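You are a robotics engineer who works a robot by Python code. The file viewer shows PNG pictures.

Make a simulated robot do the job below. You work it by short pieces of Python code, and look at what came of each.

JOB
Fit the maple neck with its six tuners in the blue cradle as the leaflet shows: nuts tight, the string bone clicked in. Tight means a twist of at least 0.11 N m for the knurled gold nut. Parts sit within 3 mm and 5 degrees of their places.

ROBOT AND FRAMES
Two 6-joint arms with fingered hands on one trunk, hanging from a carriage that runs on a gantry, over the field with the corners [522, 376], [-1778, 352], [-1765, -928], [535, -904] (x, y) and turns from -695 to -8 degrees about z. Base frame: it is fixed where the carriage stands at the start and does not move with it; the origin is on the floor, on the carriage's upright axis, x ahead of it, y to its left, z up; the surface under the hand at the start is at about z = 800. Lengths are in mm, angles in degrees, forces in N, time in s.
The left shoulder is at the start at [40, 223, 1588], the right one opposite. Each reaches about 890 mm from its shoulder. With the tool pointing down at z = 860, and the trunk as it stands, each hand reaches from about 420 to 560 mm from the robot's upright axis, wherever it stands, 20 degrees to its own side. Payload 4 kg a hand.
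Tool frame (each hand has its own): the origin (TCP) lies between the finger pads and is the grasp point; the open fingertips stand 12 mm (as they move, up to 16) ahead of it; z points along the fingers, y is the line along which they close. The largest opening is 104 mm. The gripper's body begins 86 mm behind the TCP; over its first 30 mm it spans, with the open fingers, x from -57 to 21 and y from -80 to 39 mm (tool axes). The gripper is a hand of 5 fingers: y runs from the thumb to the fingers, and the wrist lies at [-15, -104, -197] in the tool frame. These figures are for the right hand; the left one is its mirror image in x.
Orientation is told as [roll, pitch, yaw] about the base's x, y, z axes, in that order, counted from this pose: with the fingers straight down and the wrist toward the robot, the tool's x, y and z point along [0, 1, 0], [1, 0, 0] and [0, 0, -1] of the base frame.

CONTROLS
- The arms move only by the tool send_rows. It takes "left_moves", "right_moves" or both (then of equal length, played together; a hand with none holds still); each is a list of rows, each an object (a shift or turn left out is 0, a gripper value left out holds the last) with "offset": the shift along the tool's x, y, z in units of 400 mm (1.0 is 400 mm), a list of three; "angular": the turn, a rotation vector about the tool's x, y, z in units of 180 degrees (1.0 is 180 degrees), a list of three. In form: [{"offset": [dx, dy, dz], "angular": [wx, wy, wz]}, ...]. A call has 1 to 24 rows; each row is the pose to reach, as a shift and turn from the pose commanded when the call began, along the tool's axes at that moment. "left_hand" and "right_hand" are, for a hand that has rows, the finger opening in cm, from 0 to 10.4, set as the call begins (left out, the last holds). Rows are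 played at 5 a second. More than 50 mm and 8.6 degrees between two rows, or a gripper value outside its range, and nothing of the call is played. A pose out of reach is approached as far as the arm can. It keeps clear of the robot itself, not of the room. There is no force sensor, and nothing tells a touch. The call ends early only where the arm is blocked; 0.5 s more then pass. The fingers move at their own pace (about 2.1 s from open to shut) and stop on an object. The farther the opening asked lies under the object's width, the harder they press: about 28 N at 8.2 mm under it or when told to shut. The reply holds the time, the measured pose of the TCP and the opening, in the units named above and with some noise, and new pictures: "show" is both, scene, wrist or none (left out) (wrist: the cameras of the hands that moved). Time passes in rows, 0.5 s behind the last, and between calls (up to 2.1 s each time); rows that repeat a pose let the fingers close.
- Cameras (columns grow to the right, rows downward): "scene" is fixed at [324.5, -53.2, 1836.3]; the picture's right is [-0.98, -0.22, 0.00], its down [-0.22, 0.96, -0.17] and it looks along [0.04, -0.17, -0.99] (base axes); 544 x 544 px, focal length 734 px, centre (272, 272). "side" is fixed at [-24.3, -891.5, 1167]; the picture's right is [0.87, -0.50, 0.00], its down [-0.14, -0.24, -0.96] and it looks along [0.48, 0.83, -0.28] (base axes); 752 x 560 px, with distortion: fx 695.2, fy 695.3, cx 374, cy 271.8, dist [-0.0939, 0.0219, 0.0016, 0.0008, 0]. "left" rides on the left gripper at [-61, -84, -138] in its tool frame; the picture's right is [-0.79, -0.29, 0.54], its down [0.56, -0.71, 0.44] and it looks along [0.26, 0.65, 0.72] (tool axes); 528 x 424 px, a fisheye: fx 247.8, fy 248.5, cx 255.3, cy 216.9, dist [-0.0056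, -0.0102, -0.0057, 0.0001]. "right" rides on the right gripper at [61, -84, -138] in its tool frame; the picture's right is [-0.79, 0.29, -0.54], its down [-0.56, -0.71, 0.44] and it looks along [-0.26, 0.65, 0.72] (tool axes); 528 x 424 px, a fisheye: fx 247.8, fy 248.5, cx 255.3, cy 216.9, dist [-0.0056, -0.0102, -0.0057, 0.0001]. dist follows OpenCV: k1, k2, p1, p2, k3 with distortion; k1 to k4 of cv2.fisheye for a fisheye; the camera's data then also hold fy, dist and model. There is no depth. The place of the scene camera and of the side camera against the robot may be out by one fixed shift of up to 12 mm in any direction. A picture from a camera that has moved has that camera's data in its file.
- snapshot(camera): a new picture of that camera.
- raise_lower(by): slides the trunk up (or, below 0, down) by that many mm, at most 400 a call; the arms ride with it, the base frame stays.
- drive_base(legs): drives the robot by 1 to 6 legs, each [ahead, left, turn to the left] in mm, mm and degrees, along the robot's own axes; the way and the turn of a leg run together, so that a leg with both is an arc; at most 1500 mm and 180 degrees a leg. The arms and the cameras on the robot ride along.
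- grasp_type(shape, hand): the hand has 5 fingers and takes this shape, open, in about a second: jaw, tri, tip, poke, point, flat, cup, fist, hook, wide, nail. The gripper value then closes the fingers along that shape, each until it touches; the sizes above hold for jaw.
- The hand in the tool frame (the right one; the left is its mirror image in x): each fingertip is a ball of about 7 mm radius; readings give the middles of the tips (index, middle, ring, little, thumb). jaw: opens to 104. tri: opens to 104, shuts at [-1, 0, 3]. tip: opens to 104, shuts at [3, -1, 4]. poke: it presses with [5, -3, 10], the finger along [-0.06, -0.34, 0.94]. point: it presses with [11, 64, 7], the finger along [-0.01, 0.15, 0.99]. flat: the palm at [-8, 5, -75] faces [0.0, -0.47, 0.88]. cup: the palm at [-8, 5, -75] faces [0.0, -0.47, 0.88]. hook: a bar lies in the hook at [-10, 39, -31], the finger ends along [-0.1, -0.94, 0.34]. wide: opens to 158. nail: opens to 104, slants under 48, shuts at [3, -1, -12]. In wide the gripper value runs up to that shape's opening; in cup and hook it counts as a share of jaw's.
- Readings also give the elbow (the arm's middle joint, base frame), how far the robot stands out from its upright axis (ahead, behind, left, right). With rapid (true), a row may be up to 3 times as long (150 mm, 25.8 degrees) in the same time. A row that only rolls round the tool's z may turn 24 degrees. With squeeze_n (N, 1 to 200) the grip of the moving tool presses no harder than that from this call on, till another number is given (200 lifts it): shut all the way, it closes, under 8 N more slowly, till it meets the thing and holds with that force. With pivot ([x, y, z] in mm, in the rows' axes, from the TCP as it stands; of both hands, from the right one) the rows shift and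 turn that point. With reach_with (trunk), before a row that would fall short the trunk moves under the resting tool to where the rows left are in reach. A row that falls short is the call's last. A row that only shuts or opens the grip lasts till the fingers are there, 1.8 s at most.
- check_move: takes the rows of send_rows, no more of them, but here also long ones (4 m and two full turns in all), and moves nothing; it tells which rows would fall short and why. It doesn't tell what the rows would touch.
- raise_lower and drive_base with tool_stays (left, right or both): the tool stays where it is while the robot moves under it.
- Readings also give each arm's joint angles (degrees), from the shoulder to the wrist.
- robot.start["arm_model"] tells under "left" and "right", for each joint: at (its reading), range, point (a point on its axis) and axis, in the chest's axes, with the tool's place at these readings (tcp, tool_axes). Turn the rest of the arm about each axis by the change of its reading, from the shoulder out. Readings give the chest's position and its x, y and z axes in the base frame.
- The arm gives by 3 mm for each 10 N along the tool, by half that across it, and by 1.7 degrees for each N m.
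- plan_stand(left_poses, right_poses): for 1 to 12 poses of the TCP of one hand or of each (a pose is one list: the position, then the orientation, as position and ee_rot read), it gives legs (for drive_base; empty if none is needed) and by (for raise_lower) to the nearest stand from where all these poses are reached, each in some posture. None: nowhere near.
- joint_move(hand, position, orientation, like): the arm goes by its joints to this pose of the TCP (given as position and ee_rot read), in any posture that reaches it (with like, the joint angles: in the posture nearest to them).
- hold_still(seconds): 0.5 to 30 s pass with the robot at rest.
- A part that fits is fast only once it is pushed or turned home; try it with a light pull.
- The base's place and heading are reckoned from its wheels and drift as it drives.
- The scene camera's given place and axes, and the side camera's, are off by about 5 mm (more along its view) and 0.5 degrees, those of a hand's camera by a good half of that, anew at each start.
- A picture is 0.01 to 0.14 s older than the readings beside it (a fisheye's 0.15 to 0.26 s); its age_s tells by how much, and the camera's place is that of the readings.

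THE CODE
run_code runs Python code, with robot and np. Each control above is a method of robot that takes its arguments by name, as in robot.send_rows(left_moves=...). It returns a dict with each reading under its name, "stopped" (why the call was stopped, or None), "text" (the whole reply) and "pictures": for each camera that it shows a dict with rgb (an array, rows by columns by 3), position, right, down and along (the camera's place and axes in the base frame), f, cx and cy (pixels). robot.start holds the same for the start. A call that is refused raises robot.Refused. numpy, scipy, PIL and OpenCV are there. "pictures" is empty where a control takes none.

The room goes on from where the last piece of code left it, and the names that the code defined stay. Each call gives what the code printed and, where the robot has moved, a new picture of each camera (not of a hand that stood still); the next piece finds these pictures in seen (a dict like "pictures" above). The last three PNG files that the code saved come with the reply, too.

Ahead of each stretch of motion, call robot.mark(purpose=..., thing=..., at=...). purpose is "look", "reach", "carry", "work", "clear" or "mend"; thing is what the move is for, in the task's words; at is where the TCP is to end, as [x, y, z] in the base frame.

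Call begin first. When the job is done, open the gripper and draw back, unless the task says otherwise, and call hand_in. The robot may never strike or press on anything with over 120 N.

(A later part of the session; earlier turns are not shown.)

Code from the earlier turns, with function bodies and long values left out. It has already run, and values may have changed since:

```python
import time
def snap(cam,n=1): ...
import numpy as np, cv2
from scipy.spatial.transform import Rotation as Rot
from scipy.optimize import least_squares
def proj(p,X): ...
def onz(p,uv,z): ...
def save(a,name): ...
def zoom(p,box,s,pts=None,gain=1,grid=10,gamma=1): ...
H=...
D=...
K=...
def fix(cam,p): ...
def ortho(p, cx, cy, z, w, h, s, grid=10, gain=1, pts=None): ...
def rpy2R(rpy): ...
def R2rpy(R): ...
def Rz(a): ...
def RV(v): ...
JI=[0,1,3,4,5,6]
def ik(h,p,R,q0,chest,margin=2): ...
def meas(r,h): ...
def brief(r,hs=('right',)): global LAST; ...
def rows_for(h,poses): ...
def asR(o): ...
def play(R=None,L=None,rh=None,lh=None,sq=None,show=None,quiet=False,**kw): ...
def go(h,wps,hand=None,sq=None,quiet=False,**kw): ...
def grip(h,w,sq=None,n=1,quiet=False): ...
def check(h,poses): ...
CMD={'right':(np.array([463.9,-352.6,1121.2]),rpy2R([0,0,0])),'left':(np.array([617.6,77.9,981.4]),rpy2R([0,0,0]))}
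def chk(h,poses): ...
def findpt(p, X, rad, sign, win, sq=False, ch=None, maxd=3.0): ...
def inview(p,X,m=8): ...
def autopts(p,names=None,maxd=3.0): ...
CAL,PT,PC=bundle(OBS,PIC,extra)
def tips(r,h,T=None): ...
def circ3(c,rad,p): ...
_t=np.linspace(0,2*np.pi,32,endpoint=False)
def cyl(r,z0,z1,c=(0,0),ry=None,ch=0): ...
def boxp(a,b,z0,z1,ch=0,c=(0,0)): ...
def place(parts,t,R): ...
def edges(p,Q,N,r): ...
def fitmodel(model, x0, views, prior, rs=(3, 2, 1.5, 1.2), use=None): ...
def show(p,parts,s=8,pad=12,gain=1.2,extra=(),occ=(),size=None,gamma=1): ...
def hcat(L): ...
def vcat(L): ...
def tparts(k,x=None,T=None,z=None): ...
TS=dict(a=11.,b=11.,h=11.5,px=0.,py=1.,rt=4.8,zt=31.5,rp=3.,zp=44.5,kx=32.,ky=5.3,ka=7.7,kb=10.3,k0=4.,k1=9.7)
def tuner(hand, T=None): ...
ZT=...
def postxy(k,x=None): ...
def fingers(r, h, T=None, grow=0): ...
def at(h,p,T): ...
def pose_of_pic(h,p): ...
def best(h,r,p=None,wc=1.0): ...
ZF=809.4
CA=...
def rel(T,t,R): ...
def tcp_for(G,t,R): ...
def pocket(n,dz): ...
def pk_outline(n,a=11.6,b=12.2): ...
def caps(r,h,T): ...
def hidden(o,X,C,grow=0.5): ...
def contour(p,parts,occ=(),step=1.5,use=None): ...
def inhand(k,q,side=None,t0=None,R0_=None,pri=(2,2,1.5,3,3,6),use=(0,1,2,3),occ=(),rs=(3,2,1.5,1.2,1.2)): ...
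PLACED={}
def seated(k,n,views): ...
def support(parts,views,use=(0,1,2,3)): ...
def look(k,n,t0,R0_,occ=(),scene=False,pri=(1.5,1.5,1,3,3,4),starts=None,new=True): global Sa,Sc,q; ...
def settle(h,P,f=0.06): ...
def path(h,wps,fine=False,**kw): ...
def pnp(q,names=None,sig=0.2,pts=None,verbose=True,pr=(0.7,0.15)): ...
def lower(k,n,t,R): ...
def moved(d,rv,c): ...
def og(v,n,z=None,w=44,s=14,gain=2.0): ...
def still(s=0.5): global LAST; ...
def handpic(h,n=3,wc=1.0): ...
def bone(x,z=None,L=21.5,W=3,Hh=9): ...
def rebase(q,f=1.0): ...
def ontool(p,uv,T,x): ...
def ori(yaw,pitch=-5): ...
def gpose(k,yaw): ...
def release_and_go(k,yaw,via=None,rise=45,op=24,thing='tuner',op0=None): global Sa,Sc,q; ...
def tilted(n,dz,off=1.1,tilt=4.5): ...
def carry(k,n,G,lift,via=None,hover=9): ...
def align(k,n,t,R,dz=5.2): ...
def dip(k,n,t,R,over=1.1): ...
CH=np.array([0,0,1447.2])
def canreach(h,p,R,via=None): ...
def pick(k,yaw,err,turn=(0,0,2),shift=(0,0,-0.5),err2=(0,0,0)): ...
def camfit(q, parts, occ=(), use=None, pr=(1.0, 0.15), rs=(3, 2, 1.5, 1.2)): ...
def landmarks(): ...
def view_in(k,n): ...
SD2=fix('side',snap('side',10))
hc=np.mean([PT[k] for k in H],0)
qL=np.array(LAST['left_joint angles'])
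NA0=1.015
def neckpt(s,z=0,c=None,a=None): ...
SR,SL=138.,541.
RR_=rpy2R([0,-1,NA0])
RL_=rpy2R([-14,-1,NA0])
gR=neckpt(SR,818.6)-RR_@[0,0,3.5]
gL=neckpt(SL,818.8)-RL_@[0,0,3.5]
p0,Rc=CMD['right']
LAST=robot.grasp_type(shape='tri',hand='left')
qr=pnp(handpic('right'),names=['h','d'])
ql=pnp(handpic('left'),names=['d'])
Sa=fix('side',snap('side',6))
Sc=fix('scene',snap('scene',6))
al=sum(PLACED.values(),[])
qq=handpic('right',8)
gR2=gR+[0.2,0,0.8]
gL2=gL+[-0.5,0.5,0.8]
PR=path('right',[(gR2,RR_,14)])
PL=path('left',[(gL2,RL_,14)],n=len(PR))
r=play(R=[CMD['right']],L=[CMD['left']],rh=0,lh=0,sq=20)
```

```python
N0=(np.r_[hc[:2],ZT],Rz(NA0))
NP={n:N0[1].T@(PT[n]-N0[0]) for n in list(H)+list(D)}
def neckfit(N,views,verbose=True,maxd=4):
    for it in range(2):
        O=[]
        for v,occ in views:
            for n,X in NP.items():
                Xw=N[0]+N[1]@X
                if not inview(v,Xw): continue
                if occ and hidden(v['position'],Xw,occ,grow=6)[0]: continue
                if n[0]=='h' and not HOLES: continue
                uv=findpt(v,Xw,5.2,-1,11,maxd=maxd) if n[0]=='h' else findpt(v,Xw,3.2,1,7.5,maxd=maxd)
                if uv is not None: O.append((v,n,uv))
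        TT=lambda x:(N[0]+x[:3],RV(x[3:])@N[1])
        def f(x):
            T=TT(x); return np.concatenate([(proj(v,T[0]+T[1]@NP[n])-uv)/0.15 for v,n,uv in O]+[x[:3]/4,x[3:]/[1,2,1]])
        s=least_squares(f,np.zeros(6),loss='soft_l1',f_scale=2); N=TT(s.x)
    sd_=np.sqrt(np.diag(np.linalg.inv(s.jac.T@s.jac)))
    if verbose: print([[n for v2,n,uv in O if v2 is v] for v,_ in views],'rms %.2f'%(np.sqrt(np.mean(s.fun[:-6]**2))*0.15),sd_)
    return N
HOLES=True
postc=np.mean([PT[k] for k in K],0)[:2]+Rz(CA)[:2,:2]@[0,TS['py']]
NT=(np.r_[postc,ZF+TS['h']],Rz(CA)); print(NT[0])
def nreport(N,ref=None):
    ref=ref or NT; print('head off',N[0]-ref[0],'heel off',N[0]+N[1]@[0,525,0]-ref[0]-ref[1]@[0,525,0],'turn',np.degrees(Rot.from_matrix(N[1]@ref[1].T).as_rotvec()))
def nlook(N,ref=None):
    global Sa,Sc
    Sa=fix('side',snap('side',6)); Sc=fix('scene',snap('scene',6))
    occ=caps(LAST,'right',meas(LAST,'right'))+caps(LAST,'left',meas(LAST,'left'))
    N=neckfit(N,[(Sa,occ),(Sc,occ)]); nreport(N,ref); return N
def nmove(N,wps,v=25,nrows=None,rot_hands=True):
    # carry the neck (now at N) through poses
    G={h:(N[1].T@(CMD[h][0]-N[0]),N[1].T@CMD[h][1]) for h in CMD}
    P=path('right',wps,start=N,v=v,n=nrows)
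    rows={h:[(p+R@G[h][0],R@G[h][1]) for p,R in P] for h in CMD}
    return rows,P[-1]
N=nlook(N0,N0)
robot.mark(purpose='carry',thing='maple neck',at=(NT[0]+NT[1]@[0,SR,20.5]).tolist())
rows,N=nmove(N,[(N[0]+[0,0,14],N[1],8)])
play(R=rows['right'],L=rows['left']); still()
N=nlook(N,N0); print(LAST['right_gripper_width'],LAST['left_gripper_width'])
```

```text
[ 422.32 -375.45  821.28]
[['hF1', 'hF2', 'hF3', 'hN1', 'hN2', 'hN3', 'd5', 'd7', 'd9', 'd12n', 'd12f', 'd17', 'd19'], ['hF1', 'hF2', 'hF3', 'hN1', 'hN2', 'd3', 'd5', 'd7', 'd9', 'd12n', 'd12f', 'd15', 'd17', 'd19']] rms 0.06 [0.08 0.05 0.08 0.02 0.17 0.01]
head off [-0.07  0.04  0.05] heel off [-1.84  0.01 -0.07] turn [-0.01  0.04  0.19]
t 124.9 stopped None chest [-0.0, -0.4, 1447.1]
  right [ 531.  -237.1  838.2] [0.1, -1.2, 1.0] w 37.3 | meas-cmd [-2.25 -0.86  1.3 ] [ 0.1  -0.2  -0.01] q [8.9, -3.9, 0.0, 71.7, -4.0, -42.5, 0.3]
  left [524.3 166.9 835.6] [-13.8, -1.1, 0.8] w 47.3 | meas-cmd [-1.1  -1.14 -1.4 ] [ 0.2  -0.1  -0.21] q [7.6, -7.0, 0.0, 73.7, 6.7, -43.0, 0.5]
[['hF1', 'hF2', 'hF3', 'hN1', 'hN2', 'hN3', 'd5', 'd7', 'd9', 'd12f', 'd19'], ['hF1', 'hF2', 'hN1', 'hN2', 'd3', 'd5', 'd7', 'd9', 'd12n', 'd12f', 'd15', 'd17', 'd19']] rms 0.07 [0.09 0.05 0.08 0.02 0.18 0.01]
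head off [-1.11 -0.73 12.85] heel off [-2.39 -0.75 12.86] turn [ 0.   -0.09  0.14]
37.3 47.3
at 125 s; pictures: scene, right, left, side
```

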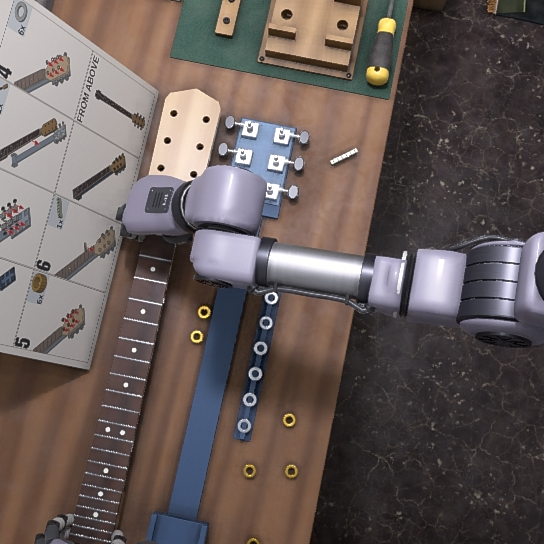

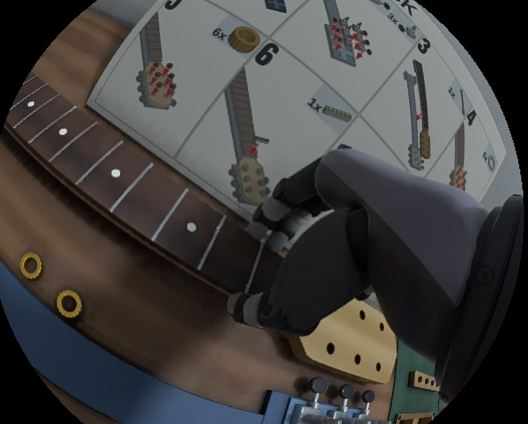

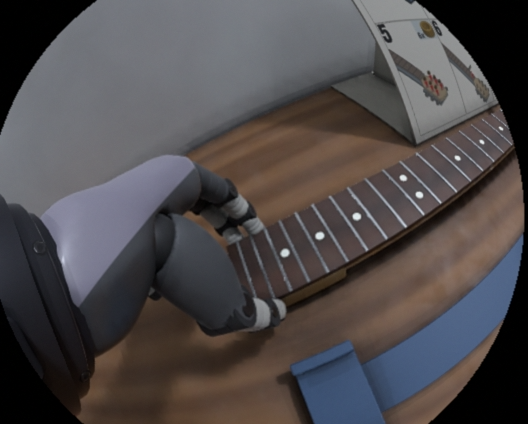

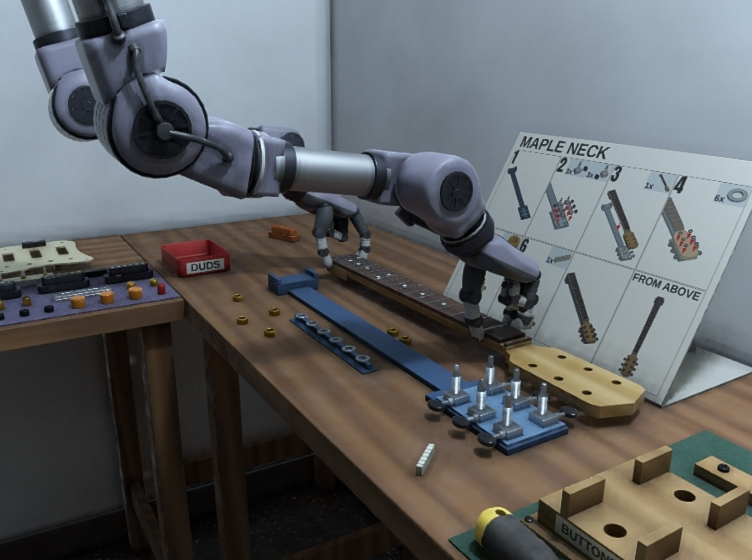

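```python
top=np.r_[N[0][:2],866.]
rows,Np=nmove(N,[(top,N[1],20),(np.r_[NT[0][:2],866.],NT[1],24),(np.r_[NT[0][:2],858.],NT[1],8)])
t_=robot.check_move(right_moves=rows_for('right',rows['right']),left_moves=rows_for('left',rows['left']))['text']; print(len(rows['right']),t_.split('\n')[0]); assert t_.startswith('every')
play(R=rows['right'],L=rows['left']); still()
N=nlook(Np); print(LAST['right_gripper_width'],LAST['left_gripper_width'])
save(hcat([show(Sa,al,4.5,size=200,gamma=0.8),show(Sc,al,4.5,size=130,gain=0.9)]),'a.png')
```

```text
10 every row is in reach
t 127.9 stopped None chest [0.1, -0.4, 1447.2]
  right [ 422.5 -236.7  881.5] [0.0, -0.7, 0.5] w 37.1 | meas-cmd [0.02 0.04 1.11] [-0.    0.21  0.03] q [-10.5, -6.0, 0.0, 101.3, -4.6, -53.0, -2.1]
  left [418.4 166.5 879.8] [-13.9, -0.9, 0.4] w 47.3 | meas-cmd [-0.1  -1.1  -0.68] [ 0.1   0.01 -0.07] q [-11.3, -10.3, 0.0, 102.2, 5.2, -53.3, -2.2]
[['hF1', 'hF2', 'hF3', 'hN1', 'hN2', 'hN3', 'd7', 'd9', 'd12n', 'd12f'], ['hF1', 'hF2', 'hF3', 'hN1', 'hN2', 'd3', 'd5', 'd7', 'd9', 'd12n', 'd12f', 'd15', 'd17']] rms 0.06 [0.08 0.05 0.07 0.02 0.16 0.01]
head off [ 0.82 -0.72 37.03] heel off [ 0.5  -0.72 37.  ] turn [-0.    0.16  0.03]
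37.1 47.3
at 128 s; pictures: scene, right, left, side, a.png
```

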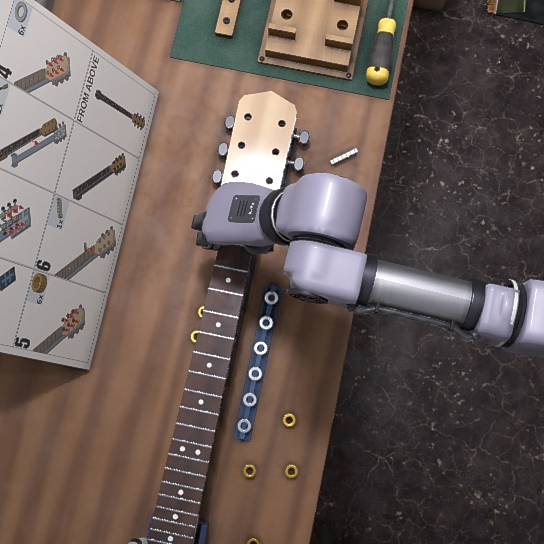

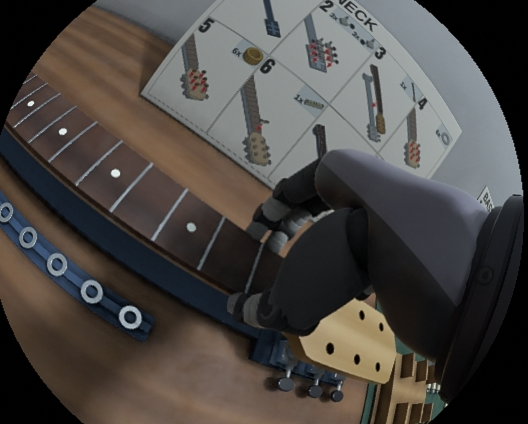

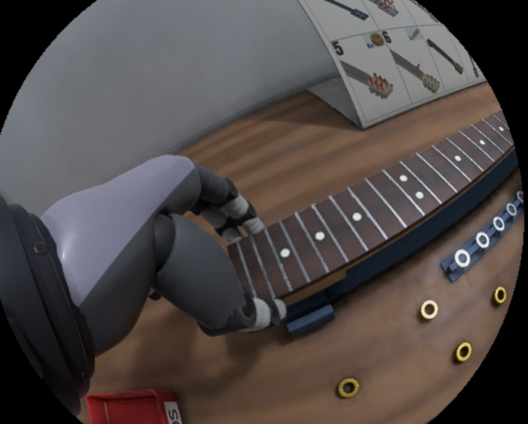

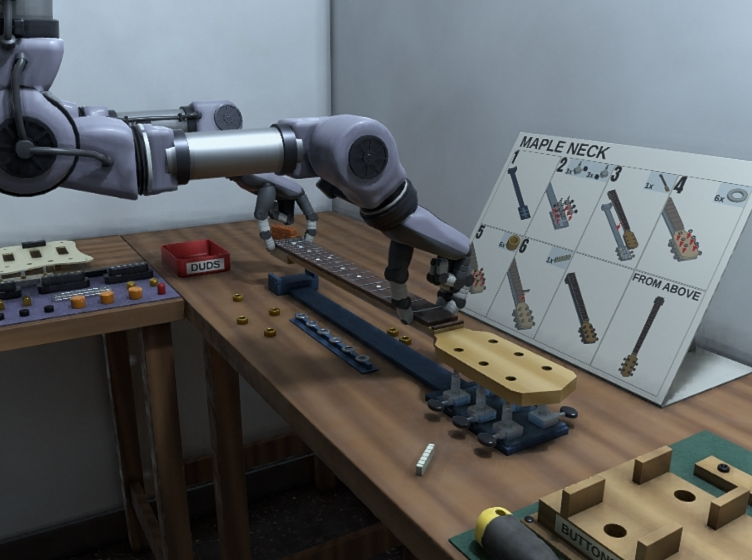

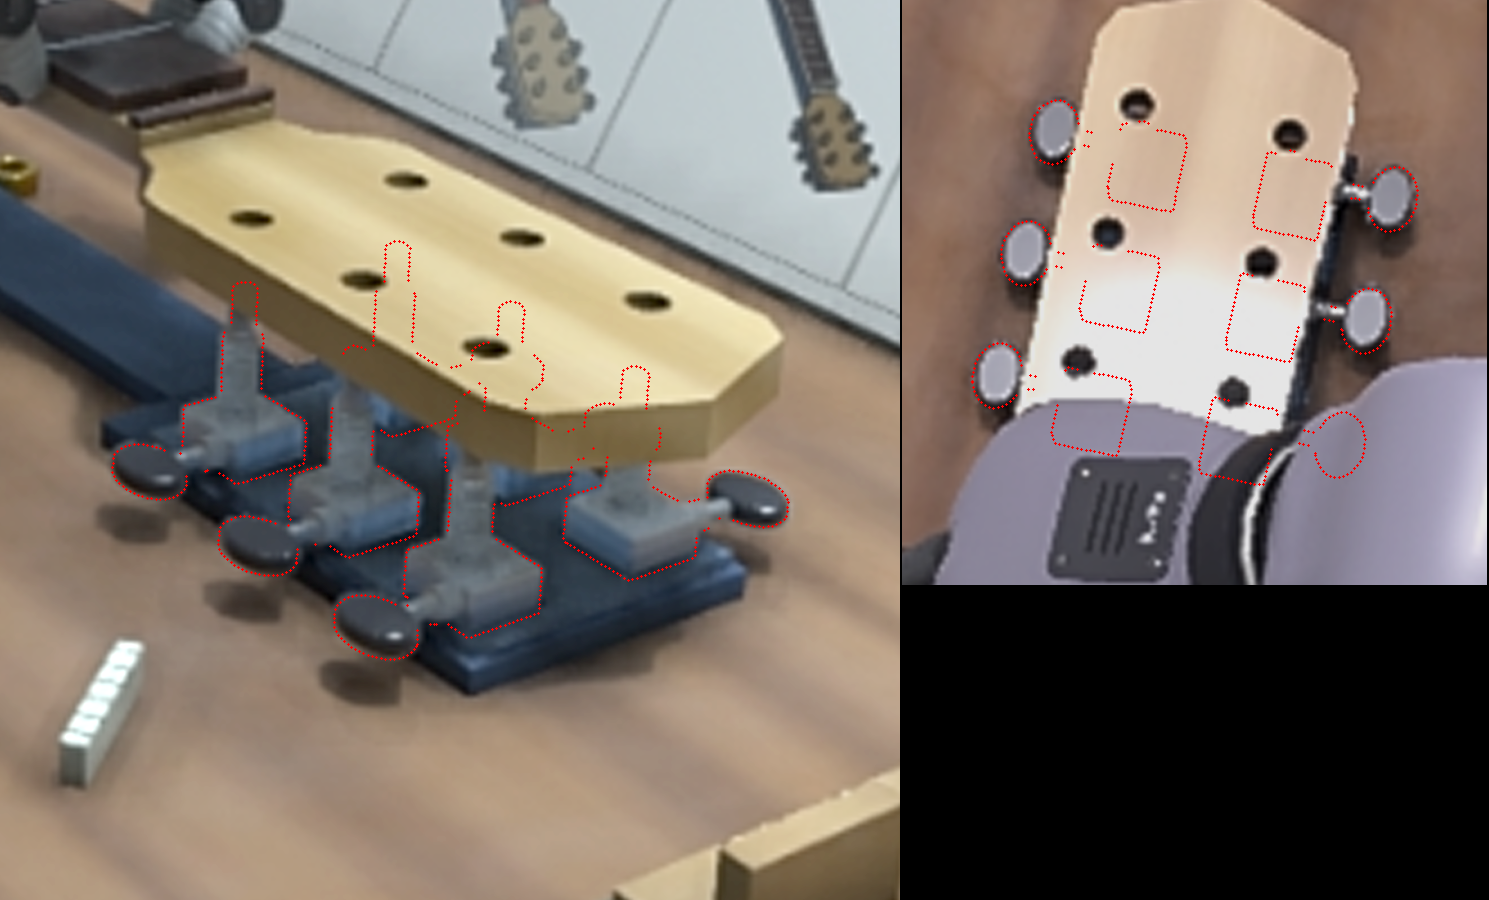

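```python
rows,Np=nmove(N,[(np.r_[NT[0][:2],855.5],NT[1],4),(np.r_[NT[0][:2],843.5],NT[1],6)])
play(R=rows['right'],L=rows['left']); still()
HOLES=False
N=nlook(Np); print(LAST['right_gripper_width'],LAST['left_gripper_width'])
def holerings(N,r=5.2,dz=0): 
    return [N[0]+(NP[n]+np.c_[r*np.cos(np.r_[_t,0]),r*np.sin(np.r_[_t,0]),np.full(33,dz)])@N[1].T for n in H]
save(hcat([show(Sa,al,4.5,size=180,gamma=0.7),show(Sc,al,5,size=120,gain=0.9)]),'a.png')
```

```text
t 129.5 stopped None chest [-0.0, -0.3, 1447.2]
  right [ 421.9 -234.8  866.1] [0.1, -1.1, 0.5] w 37.1 | meas-cmd [0.21 1.22 0.51] [ 0.1  -0.04  0.07] q [-10.5, -5.8, 0.0, 98.3, -4.6, -49.6, -1.8]
  left [416.7 168.1 865.5] [-13.9, -0.8, 0.4] w 47.3 | meas-cmd [-1.25 -0.22 -0.21] [ 0.1   0.26 -0.03] q [-11.2, -9.7, 0.0, 99.4, 5.8, -50.6, -2.4]
[['d7', 'd9', 'd12n', 'd12f', 'd15', 'd17', 'd19'], ['d3', 'd5', 'd7', 'd9', 'd12n', 'd12f', 'd15', 'd17']] rms 0.07 [0.44 0.07 0.54 0.08 0.86 0.04]
head off [ 0.32  0.48 20.96] heel off [-0.38  0.47 22.89] turn [0.21 0.22 0.08]
37.1 47.3
at 130 s; pictures: scene, right, left, side, a.png
```

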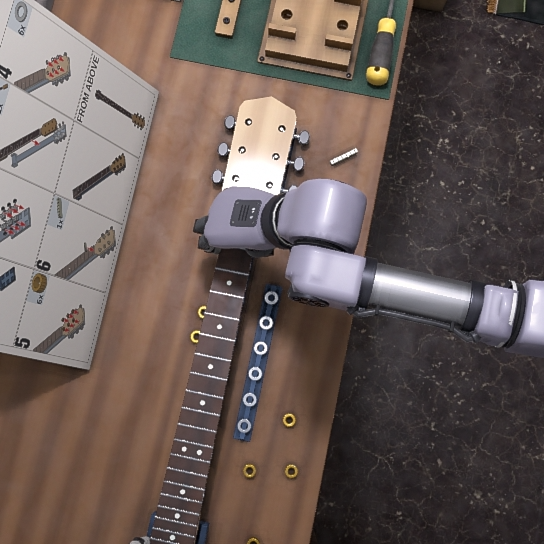

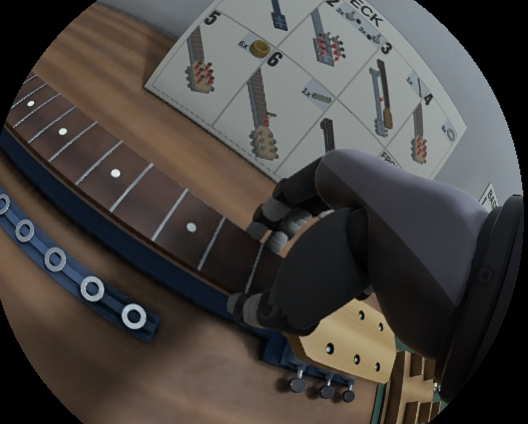

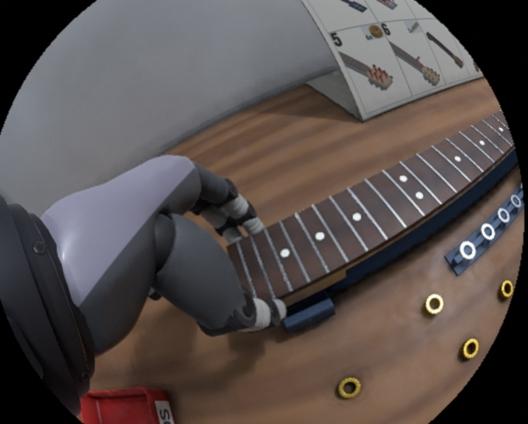

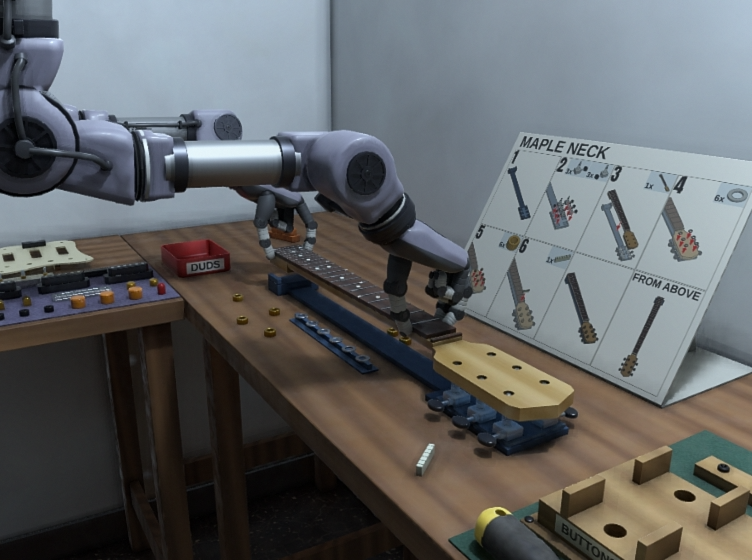

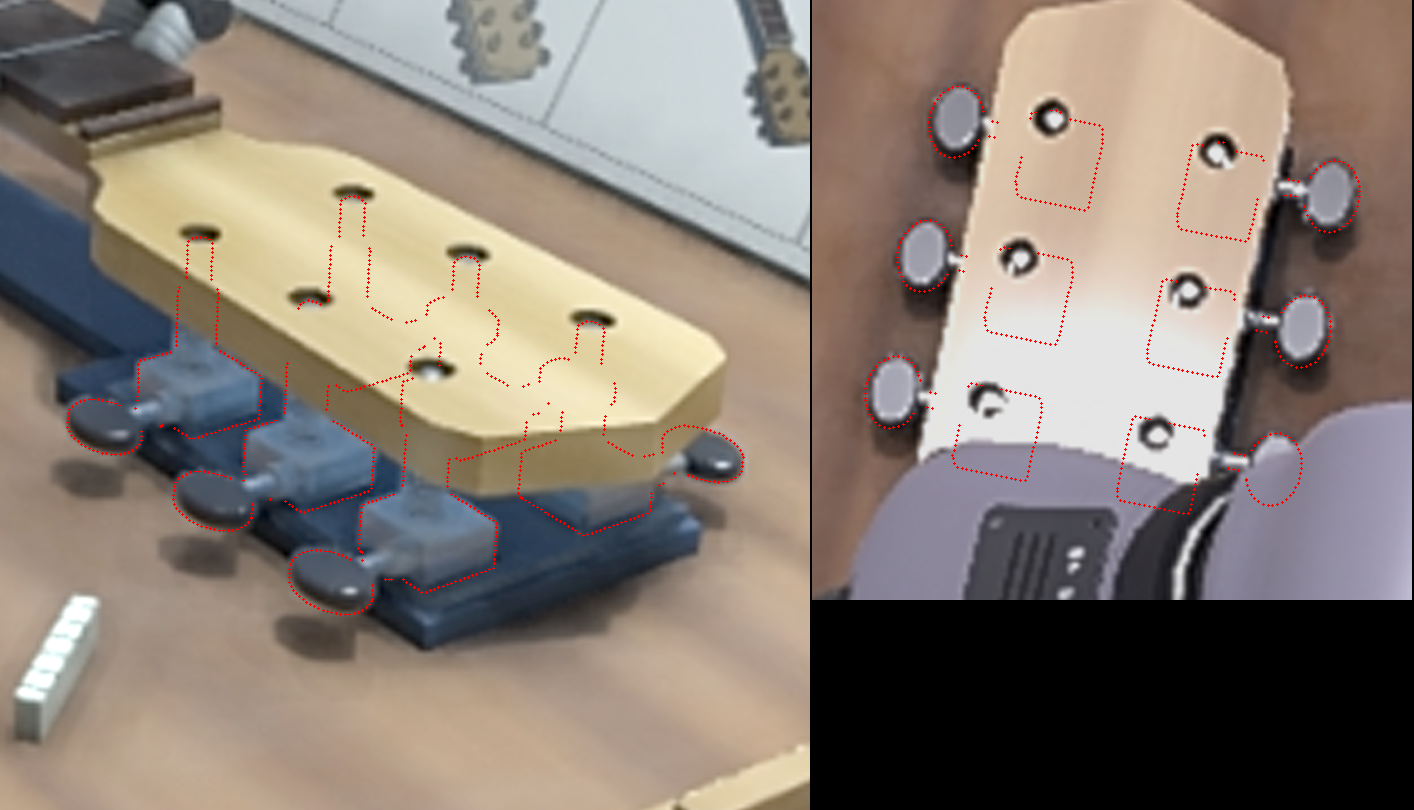

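```python
N=(N[0]+[-0.1,0,0.6],RV([-0.1,0,0])@N[1])
rows,Np=nmove(N,[(np.r_[NT[0][:2],841.8],NT[1],1.2),(np.r_[NT[0][:2],836],NT[1],2.2)])
play(R=rows['right'],L=rows['left']); still()
N=nlook(Np); print(LAST['right_gripper_width'],LAST['left_gripper_width'])
save(hcat([show(Sa,al,4.5,size=180,gamma=0.7,extra=holerings(Np)),show(Sc,al,5,size=120,gain=0.9,extra=holerings(Np))]),'a.png')
```

```text
t 131.3 stopped None chest [0.1, -0.3, 1447.1]
  right [ 420.8 -236.5  859.1] [0.1, -1.1, 0.5] w 37.1 | meas-cmd [-0.77 -0.03  0.61] [0.21 0.18 0.15] q [-10.5, -5.5, 0.0, 97.0, -4.4, -48.2, -1.6]
  left [417.9 166.3 857. ] [-14.2, -1.3, 0.3] w 47.3 | meas-cmd [-0.47 -1.58 -0.83] [-0.09 -0.02 -0.06] q [-11.0, -9.4, 0.0, 97.5, 6.7, -48.6, -2.8]
[['d7', 'd9', 'd12f', 'd15', 'd17'], ['d3', 'd5', 'd7', 'd9', 'd12n', 'd12f', 'd15', 'd17', 'd19']] rms 0.05 [0.56 0.07 0.6  0.09 1.21 0.03]
head off [-1.02 -0.47 15.55] heel off [ 0.85 -0.46 14.04] turn [-0.16 -0.1  -0.2 ]
37.1 47.3
at 132 s; pictures: scene, right, left, side, a.png
```

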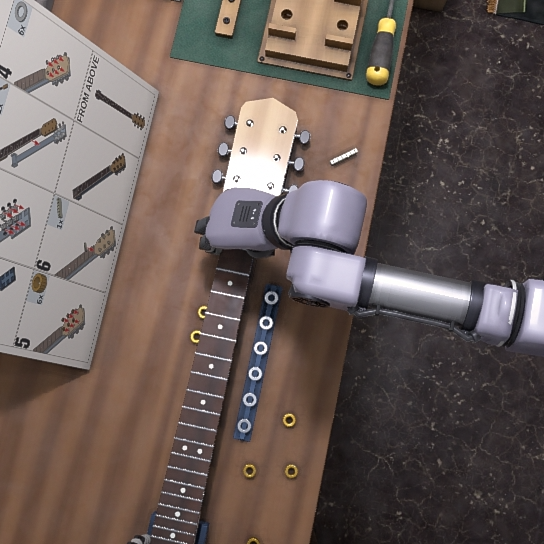

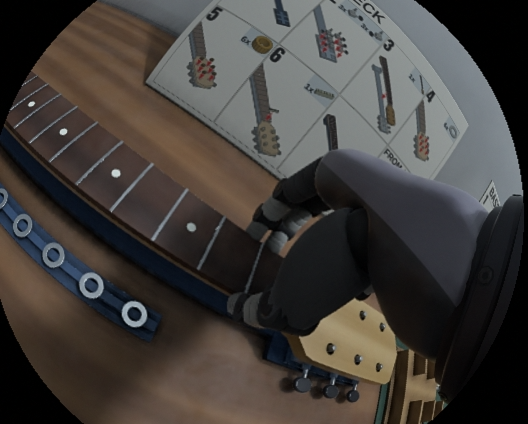

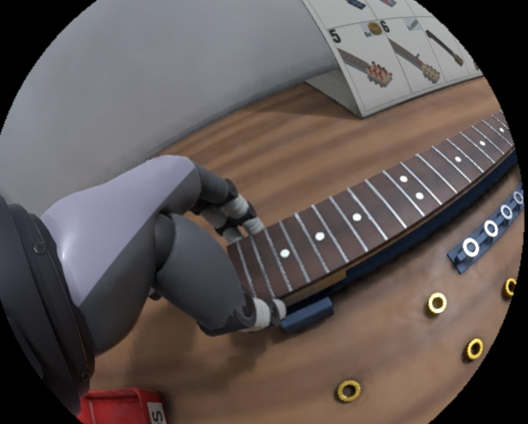

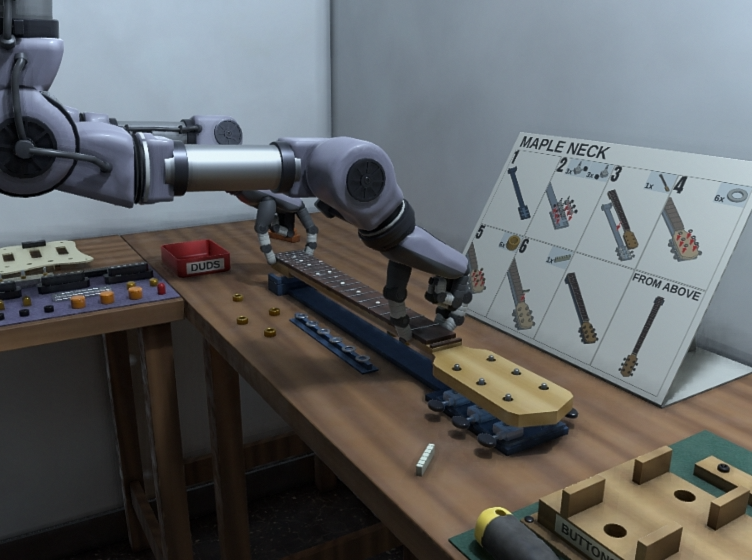

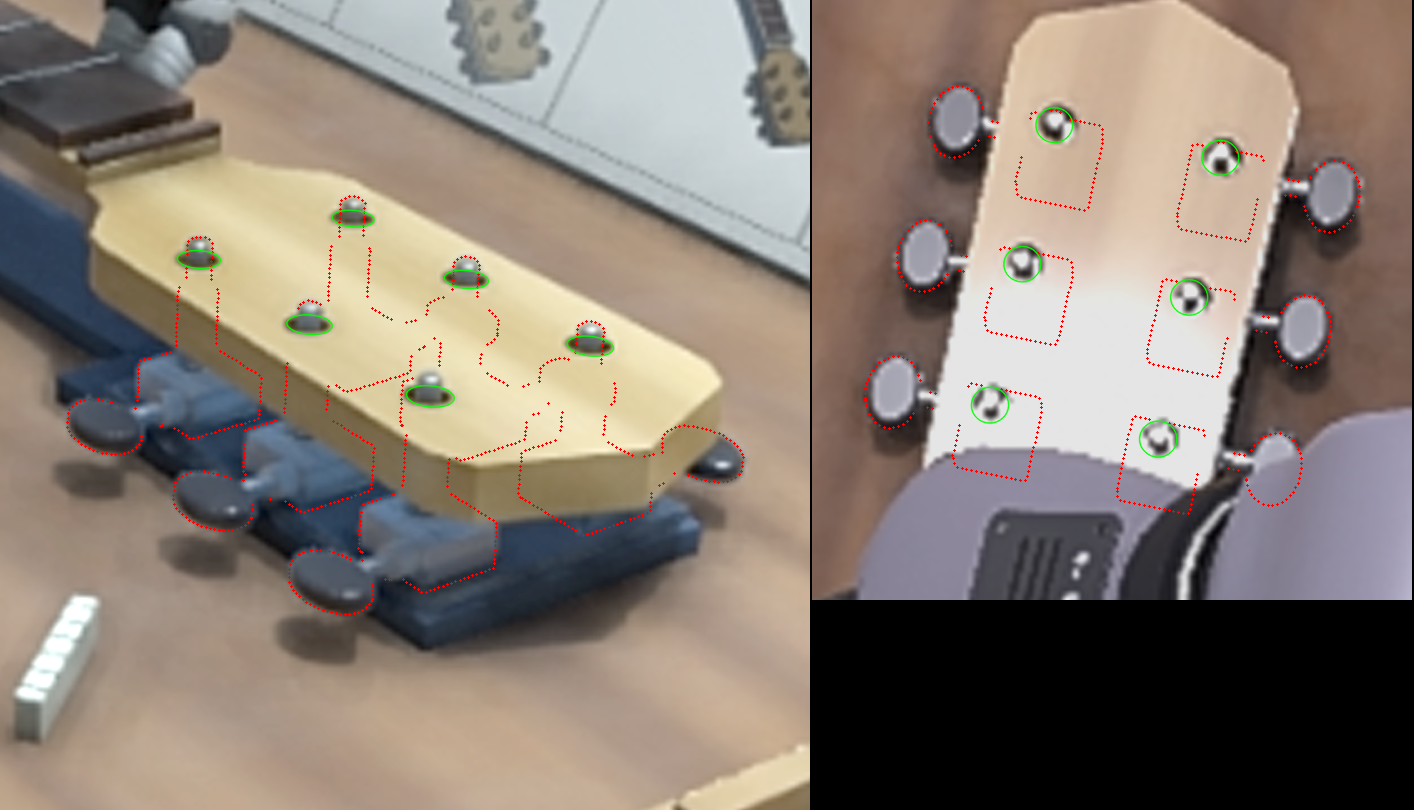

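```python
Nm=((N[0]+Np[0])/2,RV(0.5*np.degrees(Rot.from_matrix(N[1]@Np[1].T).as_rotvec()))@Np[1])
rows,Np=nmove(Nm,[(np.r_[NT[0][:2],824],NT[1],4.5),(np.r_[NT[0][:2],820.5],NT[1],2)])
play(R=rows['right'],L=rows['left']); still()
N=nlook(NT); print(LAST['right_gripper_width'],LAST['left_gripper_width'])
save(vcat([hcat([show(Sa,al,4.5,size=180,gamma=0.7,extra=holerings(NT),occ=[boxp(900,900,700,700.1)+[400,-400,0]]),show(Sc,al,5,size=120,gain=0.9,extra=holerings(NT))]),zoom(Sa,(255,235,395,310),8,gamma=0.7)]),'a.png')
```

```text
t 133.3 stopped None chest [0.1, -0.4, 1447.4]
  right [ 422.5 -236.6  844.5] [0.1, -1.1, 0.5] w 37.1 | meas-cmd [ 0.65 -0.34  1.73] [0.12 0.13 0.04] q [-10.0, -5.5, 0.0, 93.7, -4.7, -45.4, -1.2]
  left [419.  167.4 841.2] [-14.2, -1.3, 0.3] w 47.3 | meas-cmd [ 1.07 -0.68 -1.49] [-0.17 -0.07 -0.16] q [-10.4, -8.7, 0.0, 94.4, 7.5, -46.0, -2.9]
[['d7', 'd9', 'd12n', 'd12f', 'd15', 'd19'], ['d3', 'd5', 'd7', 'd9', 'd12n', 'd12f', 'd15', 'd17', 'd19']] rms 0.06 [0.44 0.07 0.56 0.08 0.88 0.03]
head off [-0.45  0.69  0.64] heel off [1.09 0.7  0.64] turn [-0.01  1.03 -0.17]
37.1 47.3
at 134 s; pictures: scene, right, left, side, a.png
```

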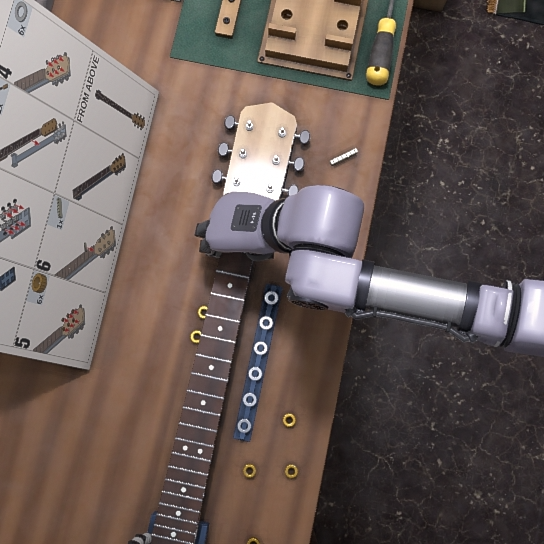

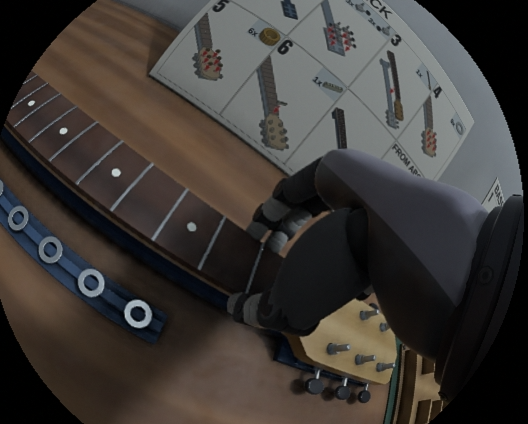

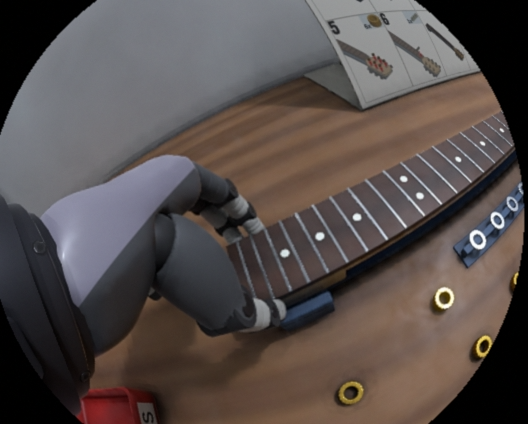

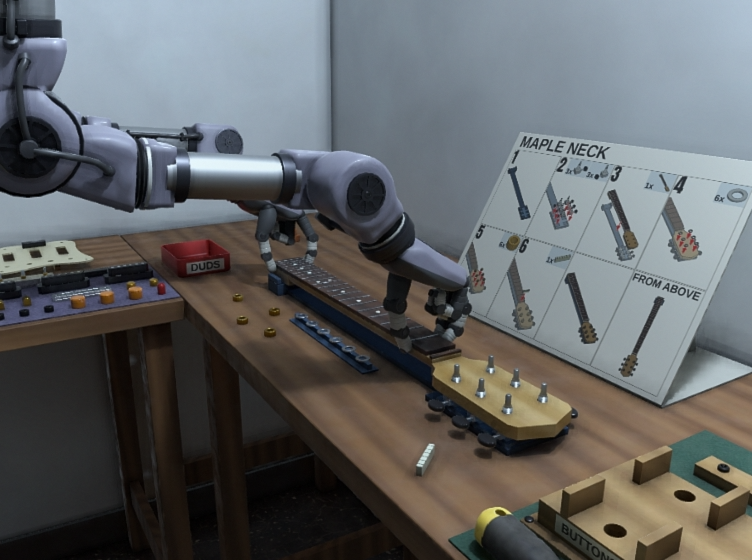

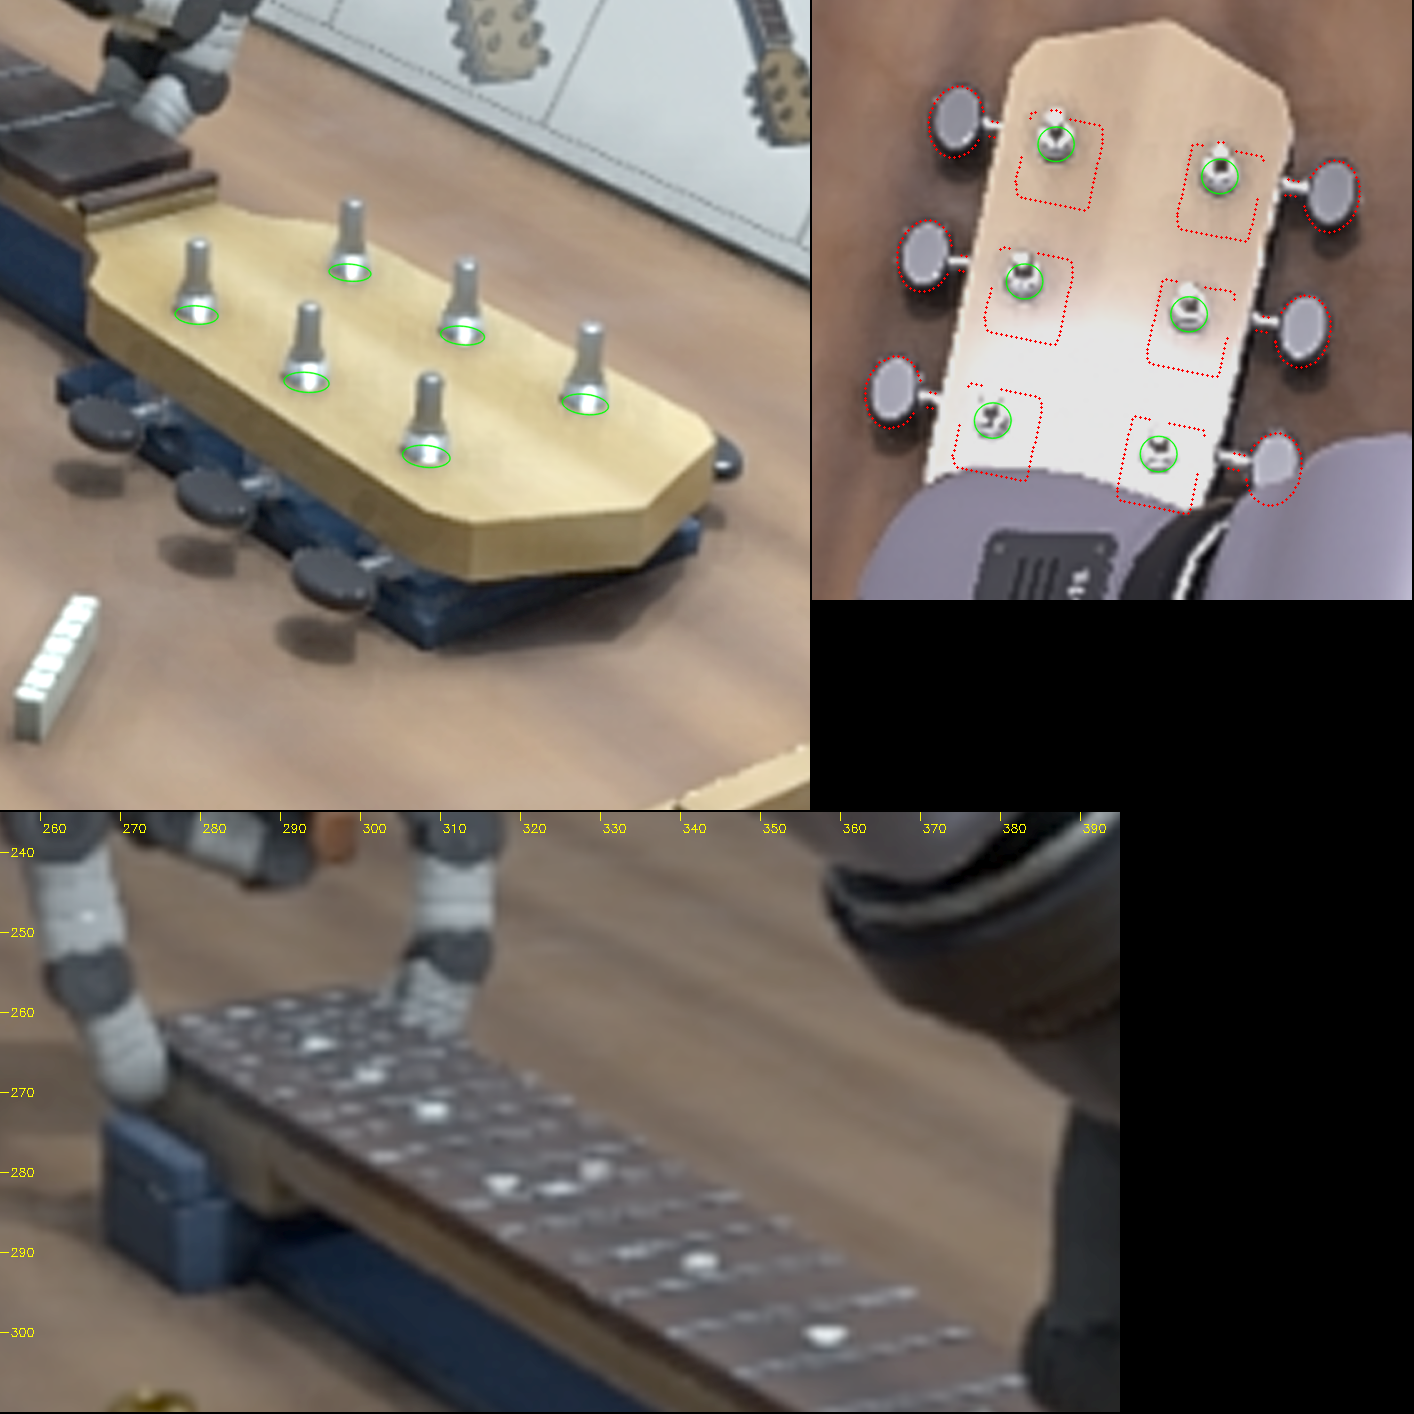

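```python
qr=handpic('right',8); ql=handpic('left',8)
save(hcat([ortho(qr,362,-165,814,100,60,7,gain=1.5),ortho(ql,330,40,809.4,110,110,5,gain=1.2)]),'a.png')
save(zoom(SD2,(285,300,395,385),11,gamma=0.7),'b.png')
def okq(q): return q[1]>-9 and q[3]>22 and abs(q[5])<112 and abs(q[6])<168
def yrange(p,ch,step=15):
    q,e=ik('right',np.array(p,float),rpy2R([0,0,-10]),[0,30,0,80,20,-50,0],ch)
    if e>1: return None
    out=[]
    for sg in(-1,1):
        qq=q; y=-10
        while abs(y)<300:
            q2,e=ik('right',np.array(p,float),rpy2R([0,0,y+sg*step]),qq,ch)
            if e>1 or not okq(q2) or np.abs(q2-qq).max()>40: break
            qq=q2; y+=sg*step
        out.append(y)
    return out
def rr(p,R,ch):
    q,e=ik('right',np.array(p,float),R,[-10,0,0,100,30,-70,-60],ch); return '%s%d'%('' if e<1 and okq(q) else 'X',q[1])
t0=time.time()
for bx in(0,60):
  for by in(150,230):
    for cz in(1390,1330,1270):
        ch=np.array([bx,by,cz]); print(ch,'F1',yrange([446,-417,846],ch),'N3',yrange([398,-333,846],ch),'w6',rr([361,-6,850],Rz(50)@rpy2R([-12,0,0]),ch),'n5',rr([286,40,850],rpy2R([0,0,90]),ch),'n6',rr([315,143,850],rpy2R([0,0,90]),ch))
print(time.time()-t0)
```

```text
[   0  150 1390] F1 [-130, 50] N3 [-145, 125] w6 X-14 n5 X-13 n6 X-20
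[   0  150 1330] F1 [-160, 65] N3 [-115, 110] w6 X-18 n5 X-17 n6 X-20
[   0  150 1270] F1 [-115, 95] N3 [-100, 20] w6 X-20 n5 X-9 n6 X-20
[   0  230 1390] F1 [-115, 20] N3 [-160, 80] w6 4 n5 5 n6 X-17
[   0  230 1330] F1 [-130, 35] N3 [-130, 110] w6 5 n5 7 n6 X-20
[   0  230 1270] F1 [-145, 50] N3 None w6 7 n5 11 n6 X-20
[  60  150 1390] F1 [-175, 80] N3 [-130, 125] w6 X-16 n5 X-16 n6 X-20
[  60  150 1330] F1 [-130, 110] N3 [-115, 20] w6 X-20 n5 X-20 n6 X-20
[  60  150 1270] F1 None N3 None w6 X-20 n5 X-11 n6 X-20
[  60  230 1390] F1 [-145, 35] N3 [-160, 140] w6 5 n5 6 n6 X-20
[  60  230 1330] F1 [-160, 50] N3 [-115, 20] w6 6 n5 9 n6 X-20
[  60  230 1270] F1 [-10, 50] N3 None w6 X9 n5 X14 n6 X-20
17.723857879638672
at 134 s; pictures: a.png, b.png
```

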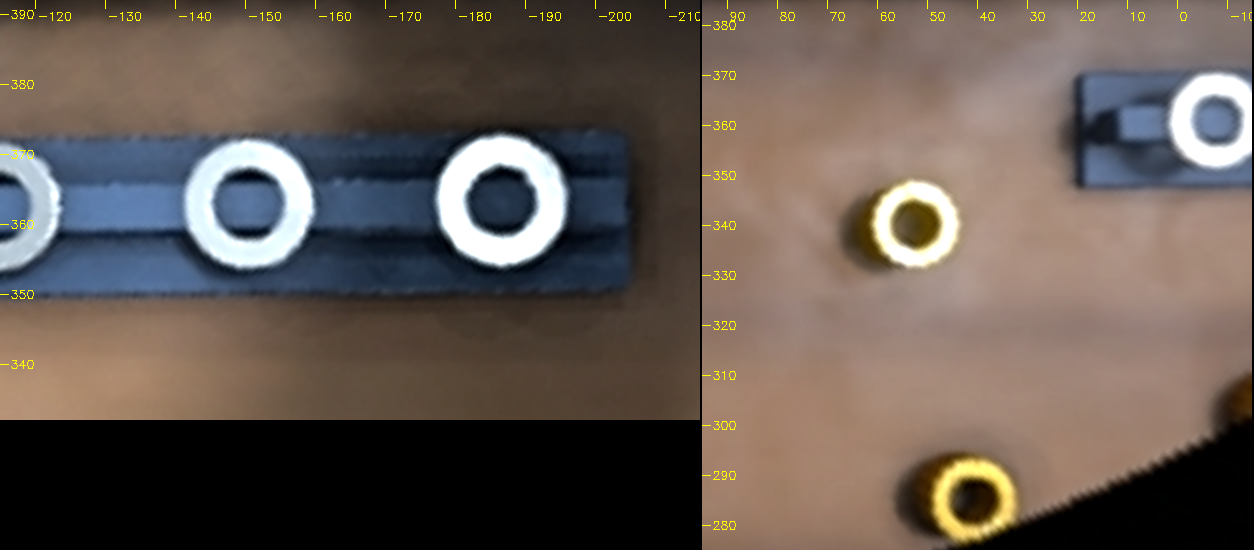

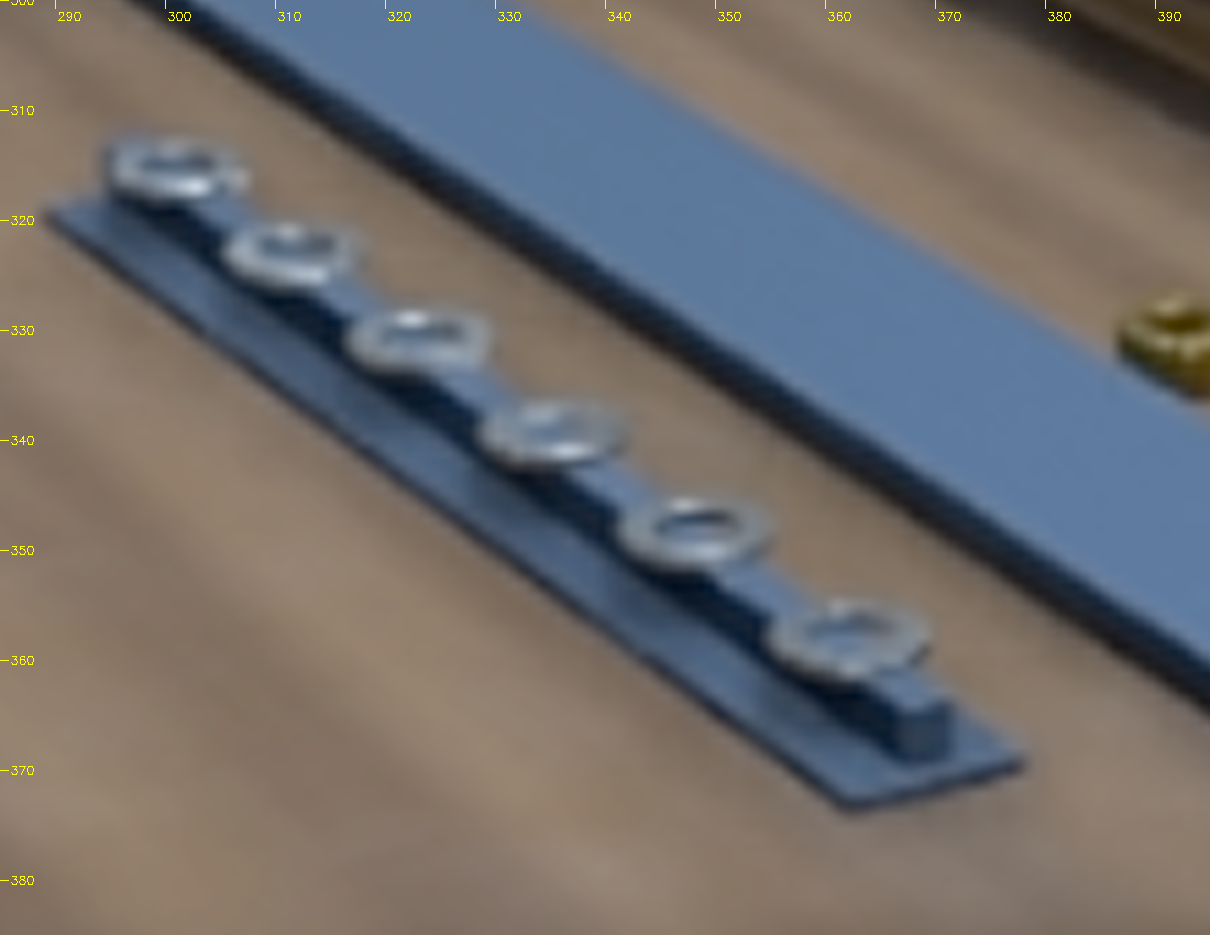

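```python
print('far corner',onz(SD2,(330,212),801.7),onz(SD2,(122,236),801.7),'orange',onz(SD2,(284,238),801.7),'bin',onz(SD2,(196,270),801.7))
pR,RRc=CMD['right']; pL,RLc=CMD['left']
WO=Rz(48)@rpy2R([-12,0,0]); DRV=np.array([60,200,-57.])
hovw=np.r_[PT['w6'][:2],852.]
PR=path('right',[(pR+[0,0,50],RRc,22),(hovw-DRV,WO,35)])
PL=path('left',[(pL+[0,3,52],RLc,20),([420,290,1010],0,35)],n=len(PR))
t_=robot.check_move(right_moves=rows_for('right',PR),left_moves=rows_for('left',PL))['text']; print(len(PR),t_.split('\n')[0]); assert t_.startswith('every')
robot.mark(purpose='clear',thing='maple neck',at=(pR+[0,0,50]).tolist())
play(R=[CMD['right']],L=[CMD['left']],rh=60,lh=72,sq=20,quiet=True)
play(R=PR,L=PL)
N=nlook(NT)
```

```text
far corner [760.93 700.5  801.7 ] [235.98 701.36 801.7 ] orange [545.66 496.18 801.7 ] bin [304.61 346.08 801.7 ]
10 every row is in reach
t 138.0 stopped None chest [0.2, -0.4, 1447.1]
  right [ 300.  -207.5  909.1] [-12.1, -0.2, 48.1] w 60.3 | meas-cmd [-0.72 -1.86  0.1 ] [ 0.08 -0.21  0.1 ] q [-29.0, -3.8, 0.0, 124.3, 20.1, -63.7, -58.9]
  left [ 419.2  288.8 1009.8] [0.1, -0.1, 0.0] w 70.9 | meas-cmd [-0.8 -1.2 -0.2] [ 0.1 -0.1  0. ] q [-8.6, 5.3, 0.0, 123.2, 3.8, -77.4, 3.0]
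[['d3', 'd5', 'd7'], ['d3', 'd5', 'd7', 'd9', 'd12n', 'd12f', 'd15', 'd17', 'd19']] rms 0.04 [0.82 0.07 0.52 0.12 1.87 0.03]
head off [0.08 0.71 0.37] heel off [1.51 0.72 0.83] turn [ 0.05 -0.15 -0.16]
at 138 s; pictures: scene, right, left, side
```

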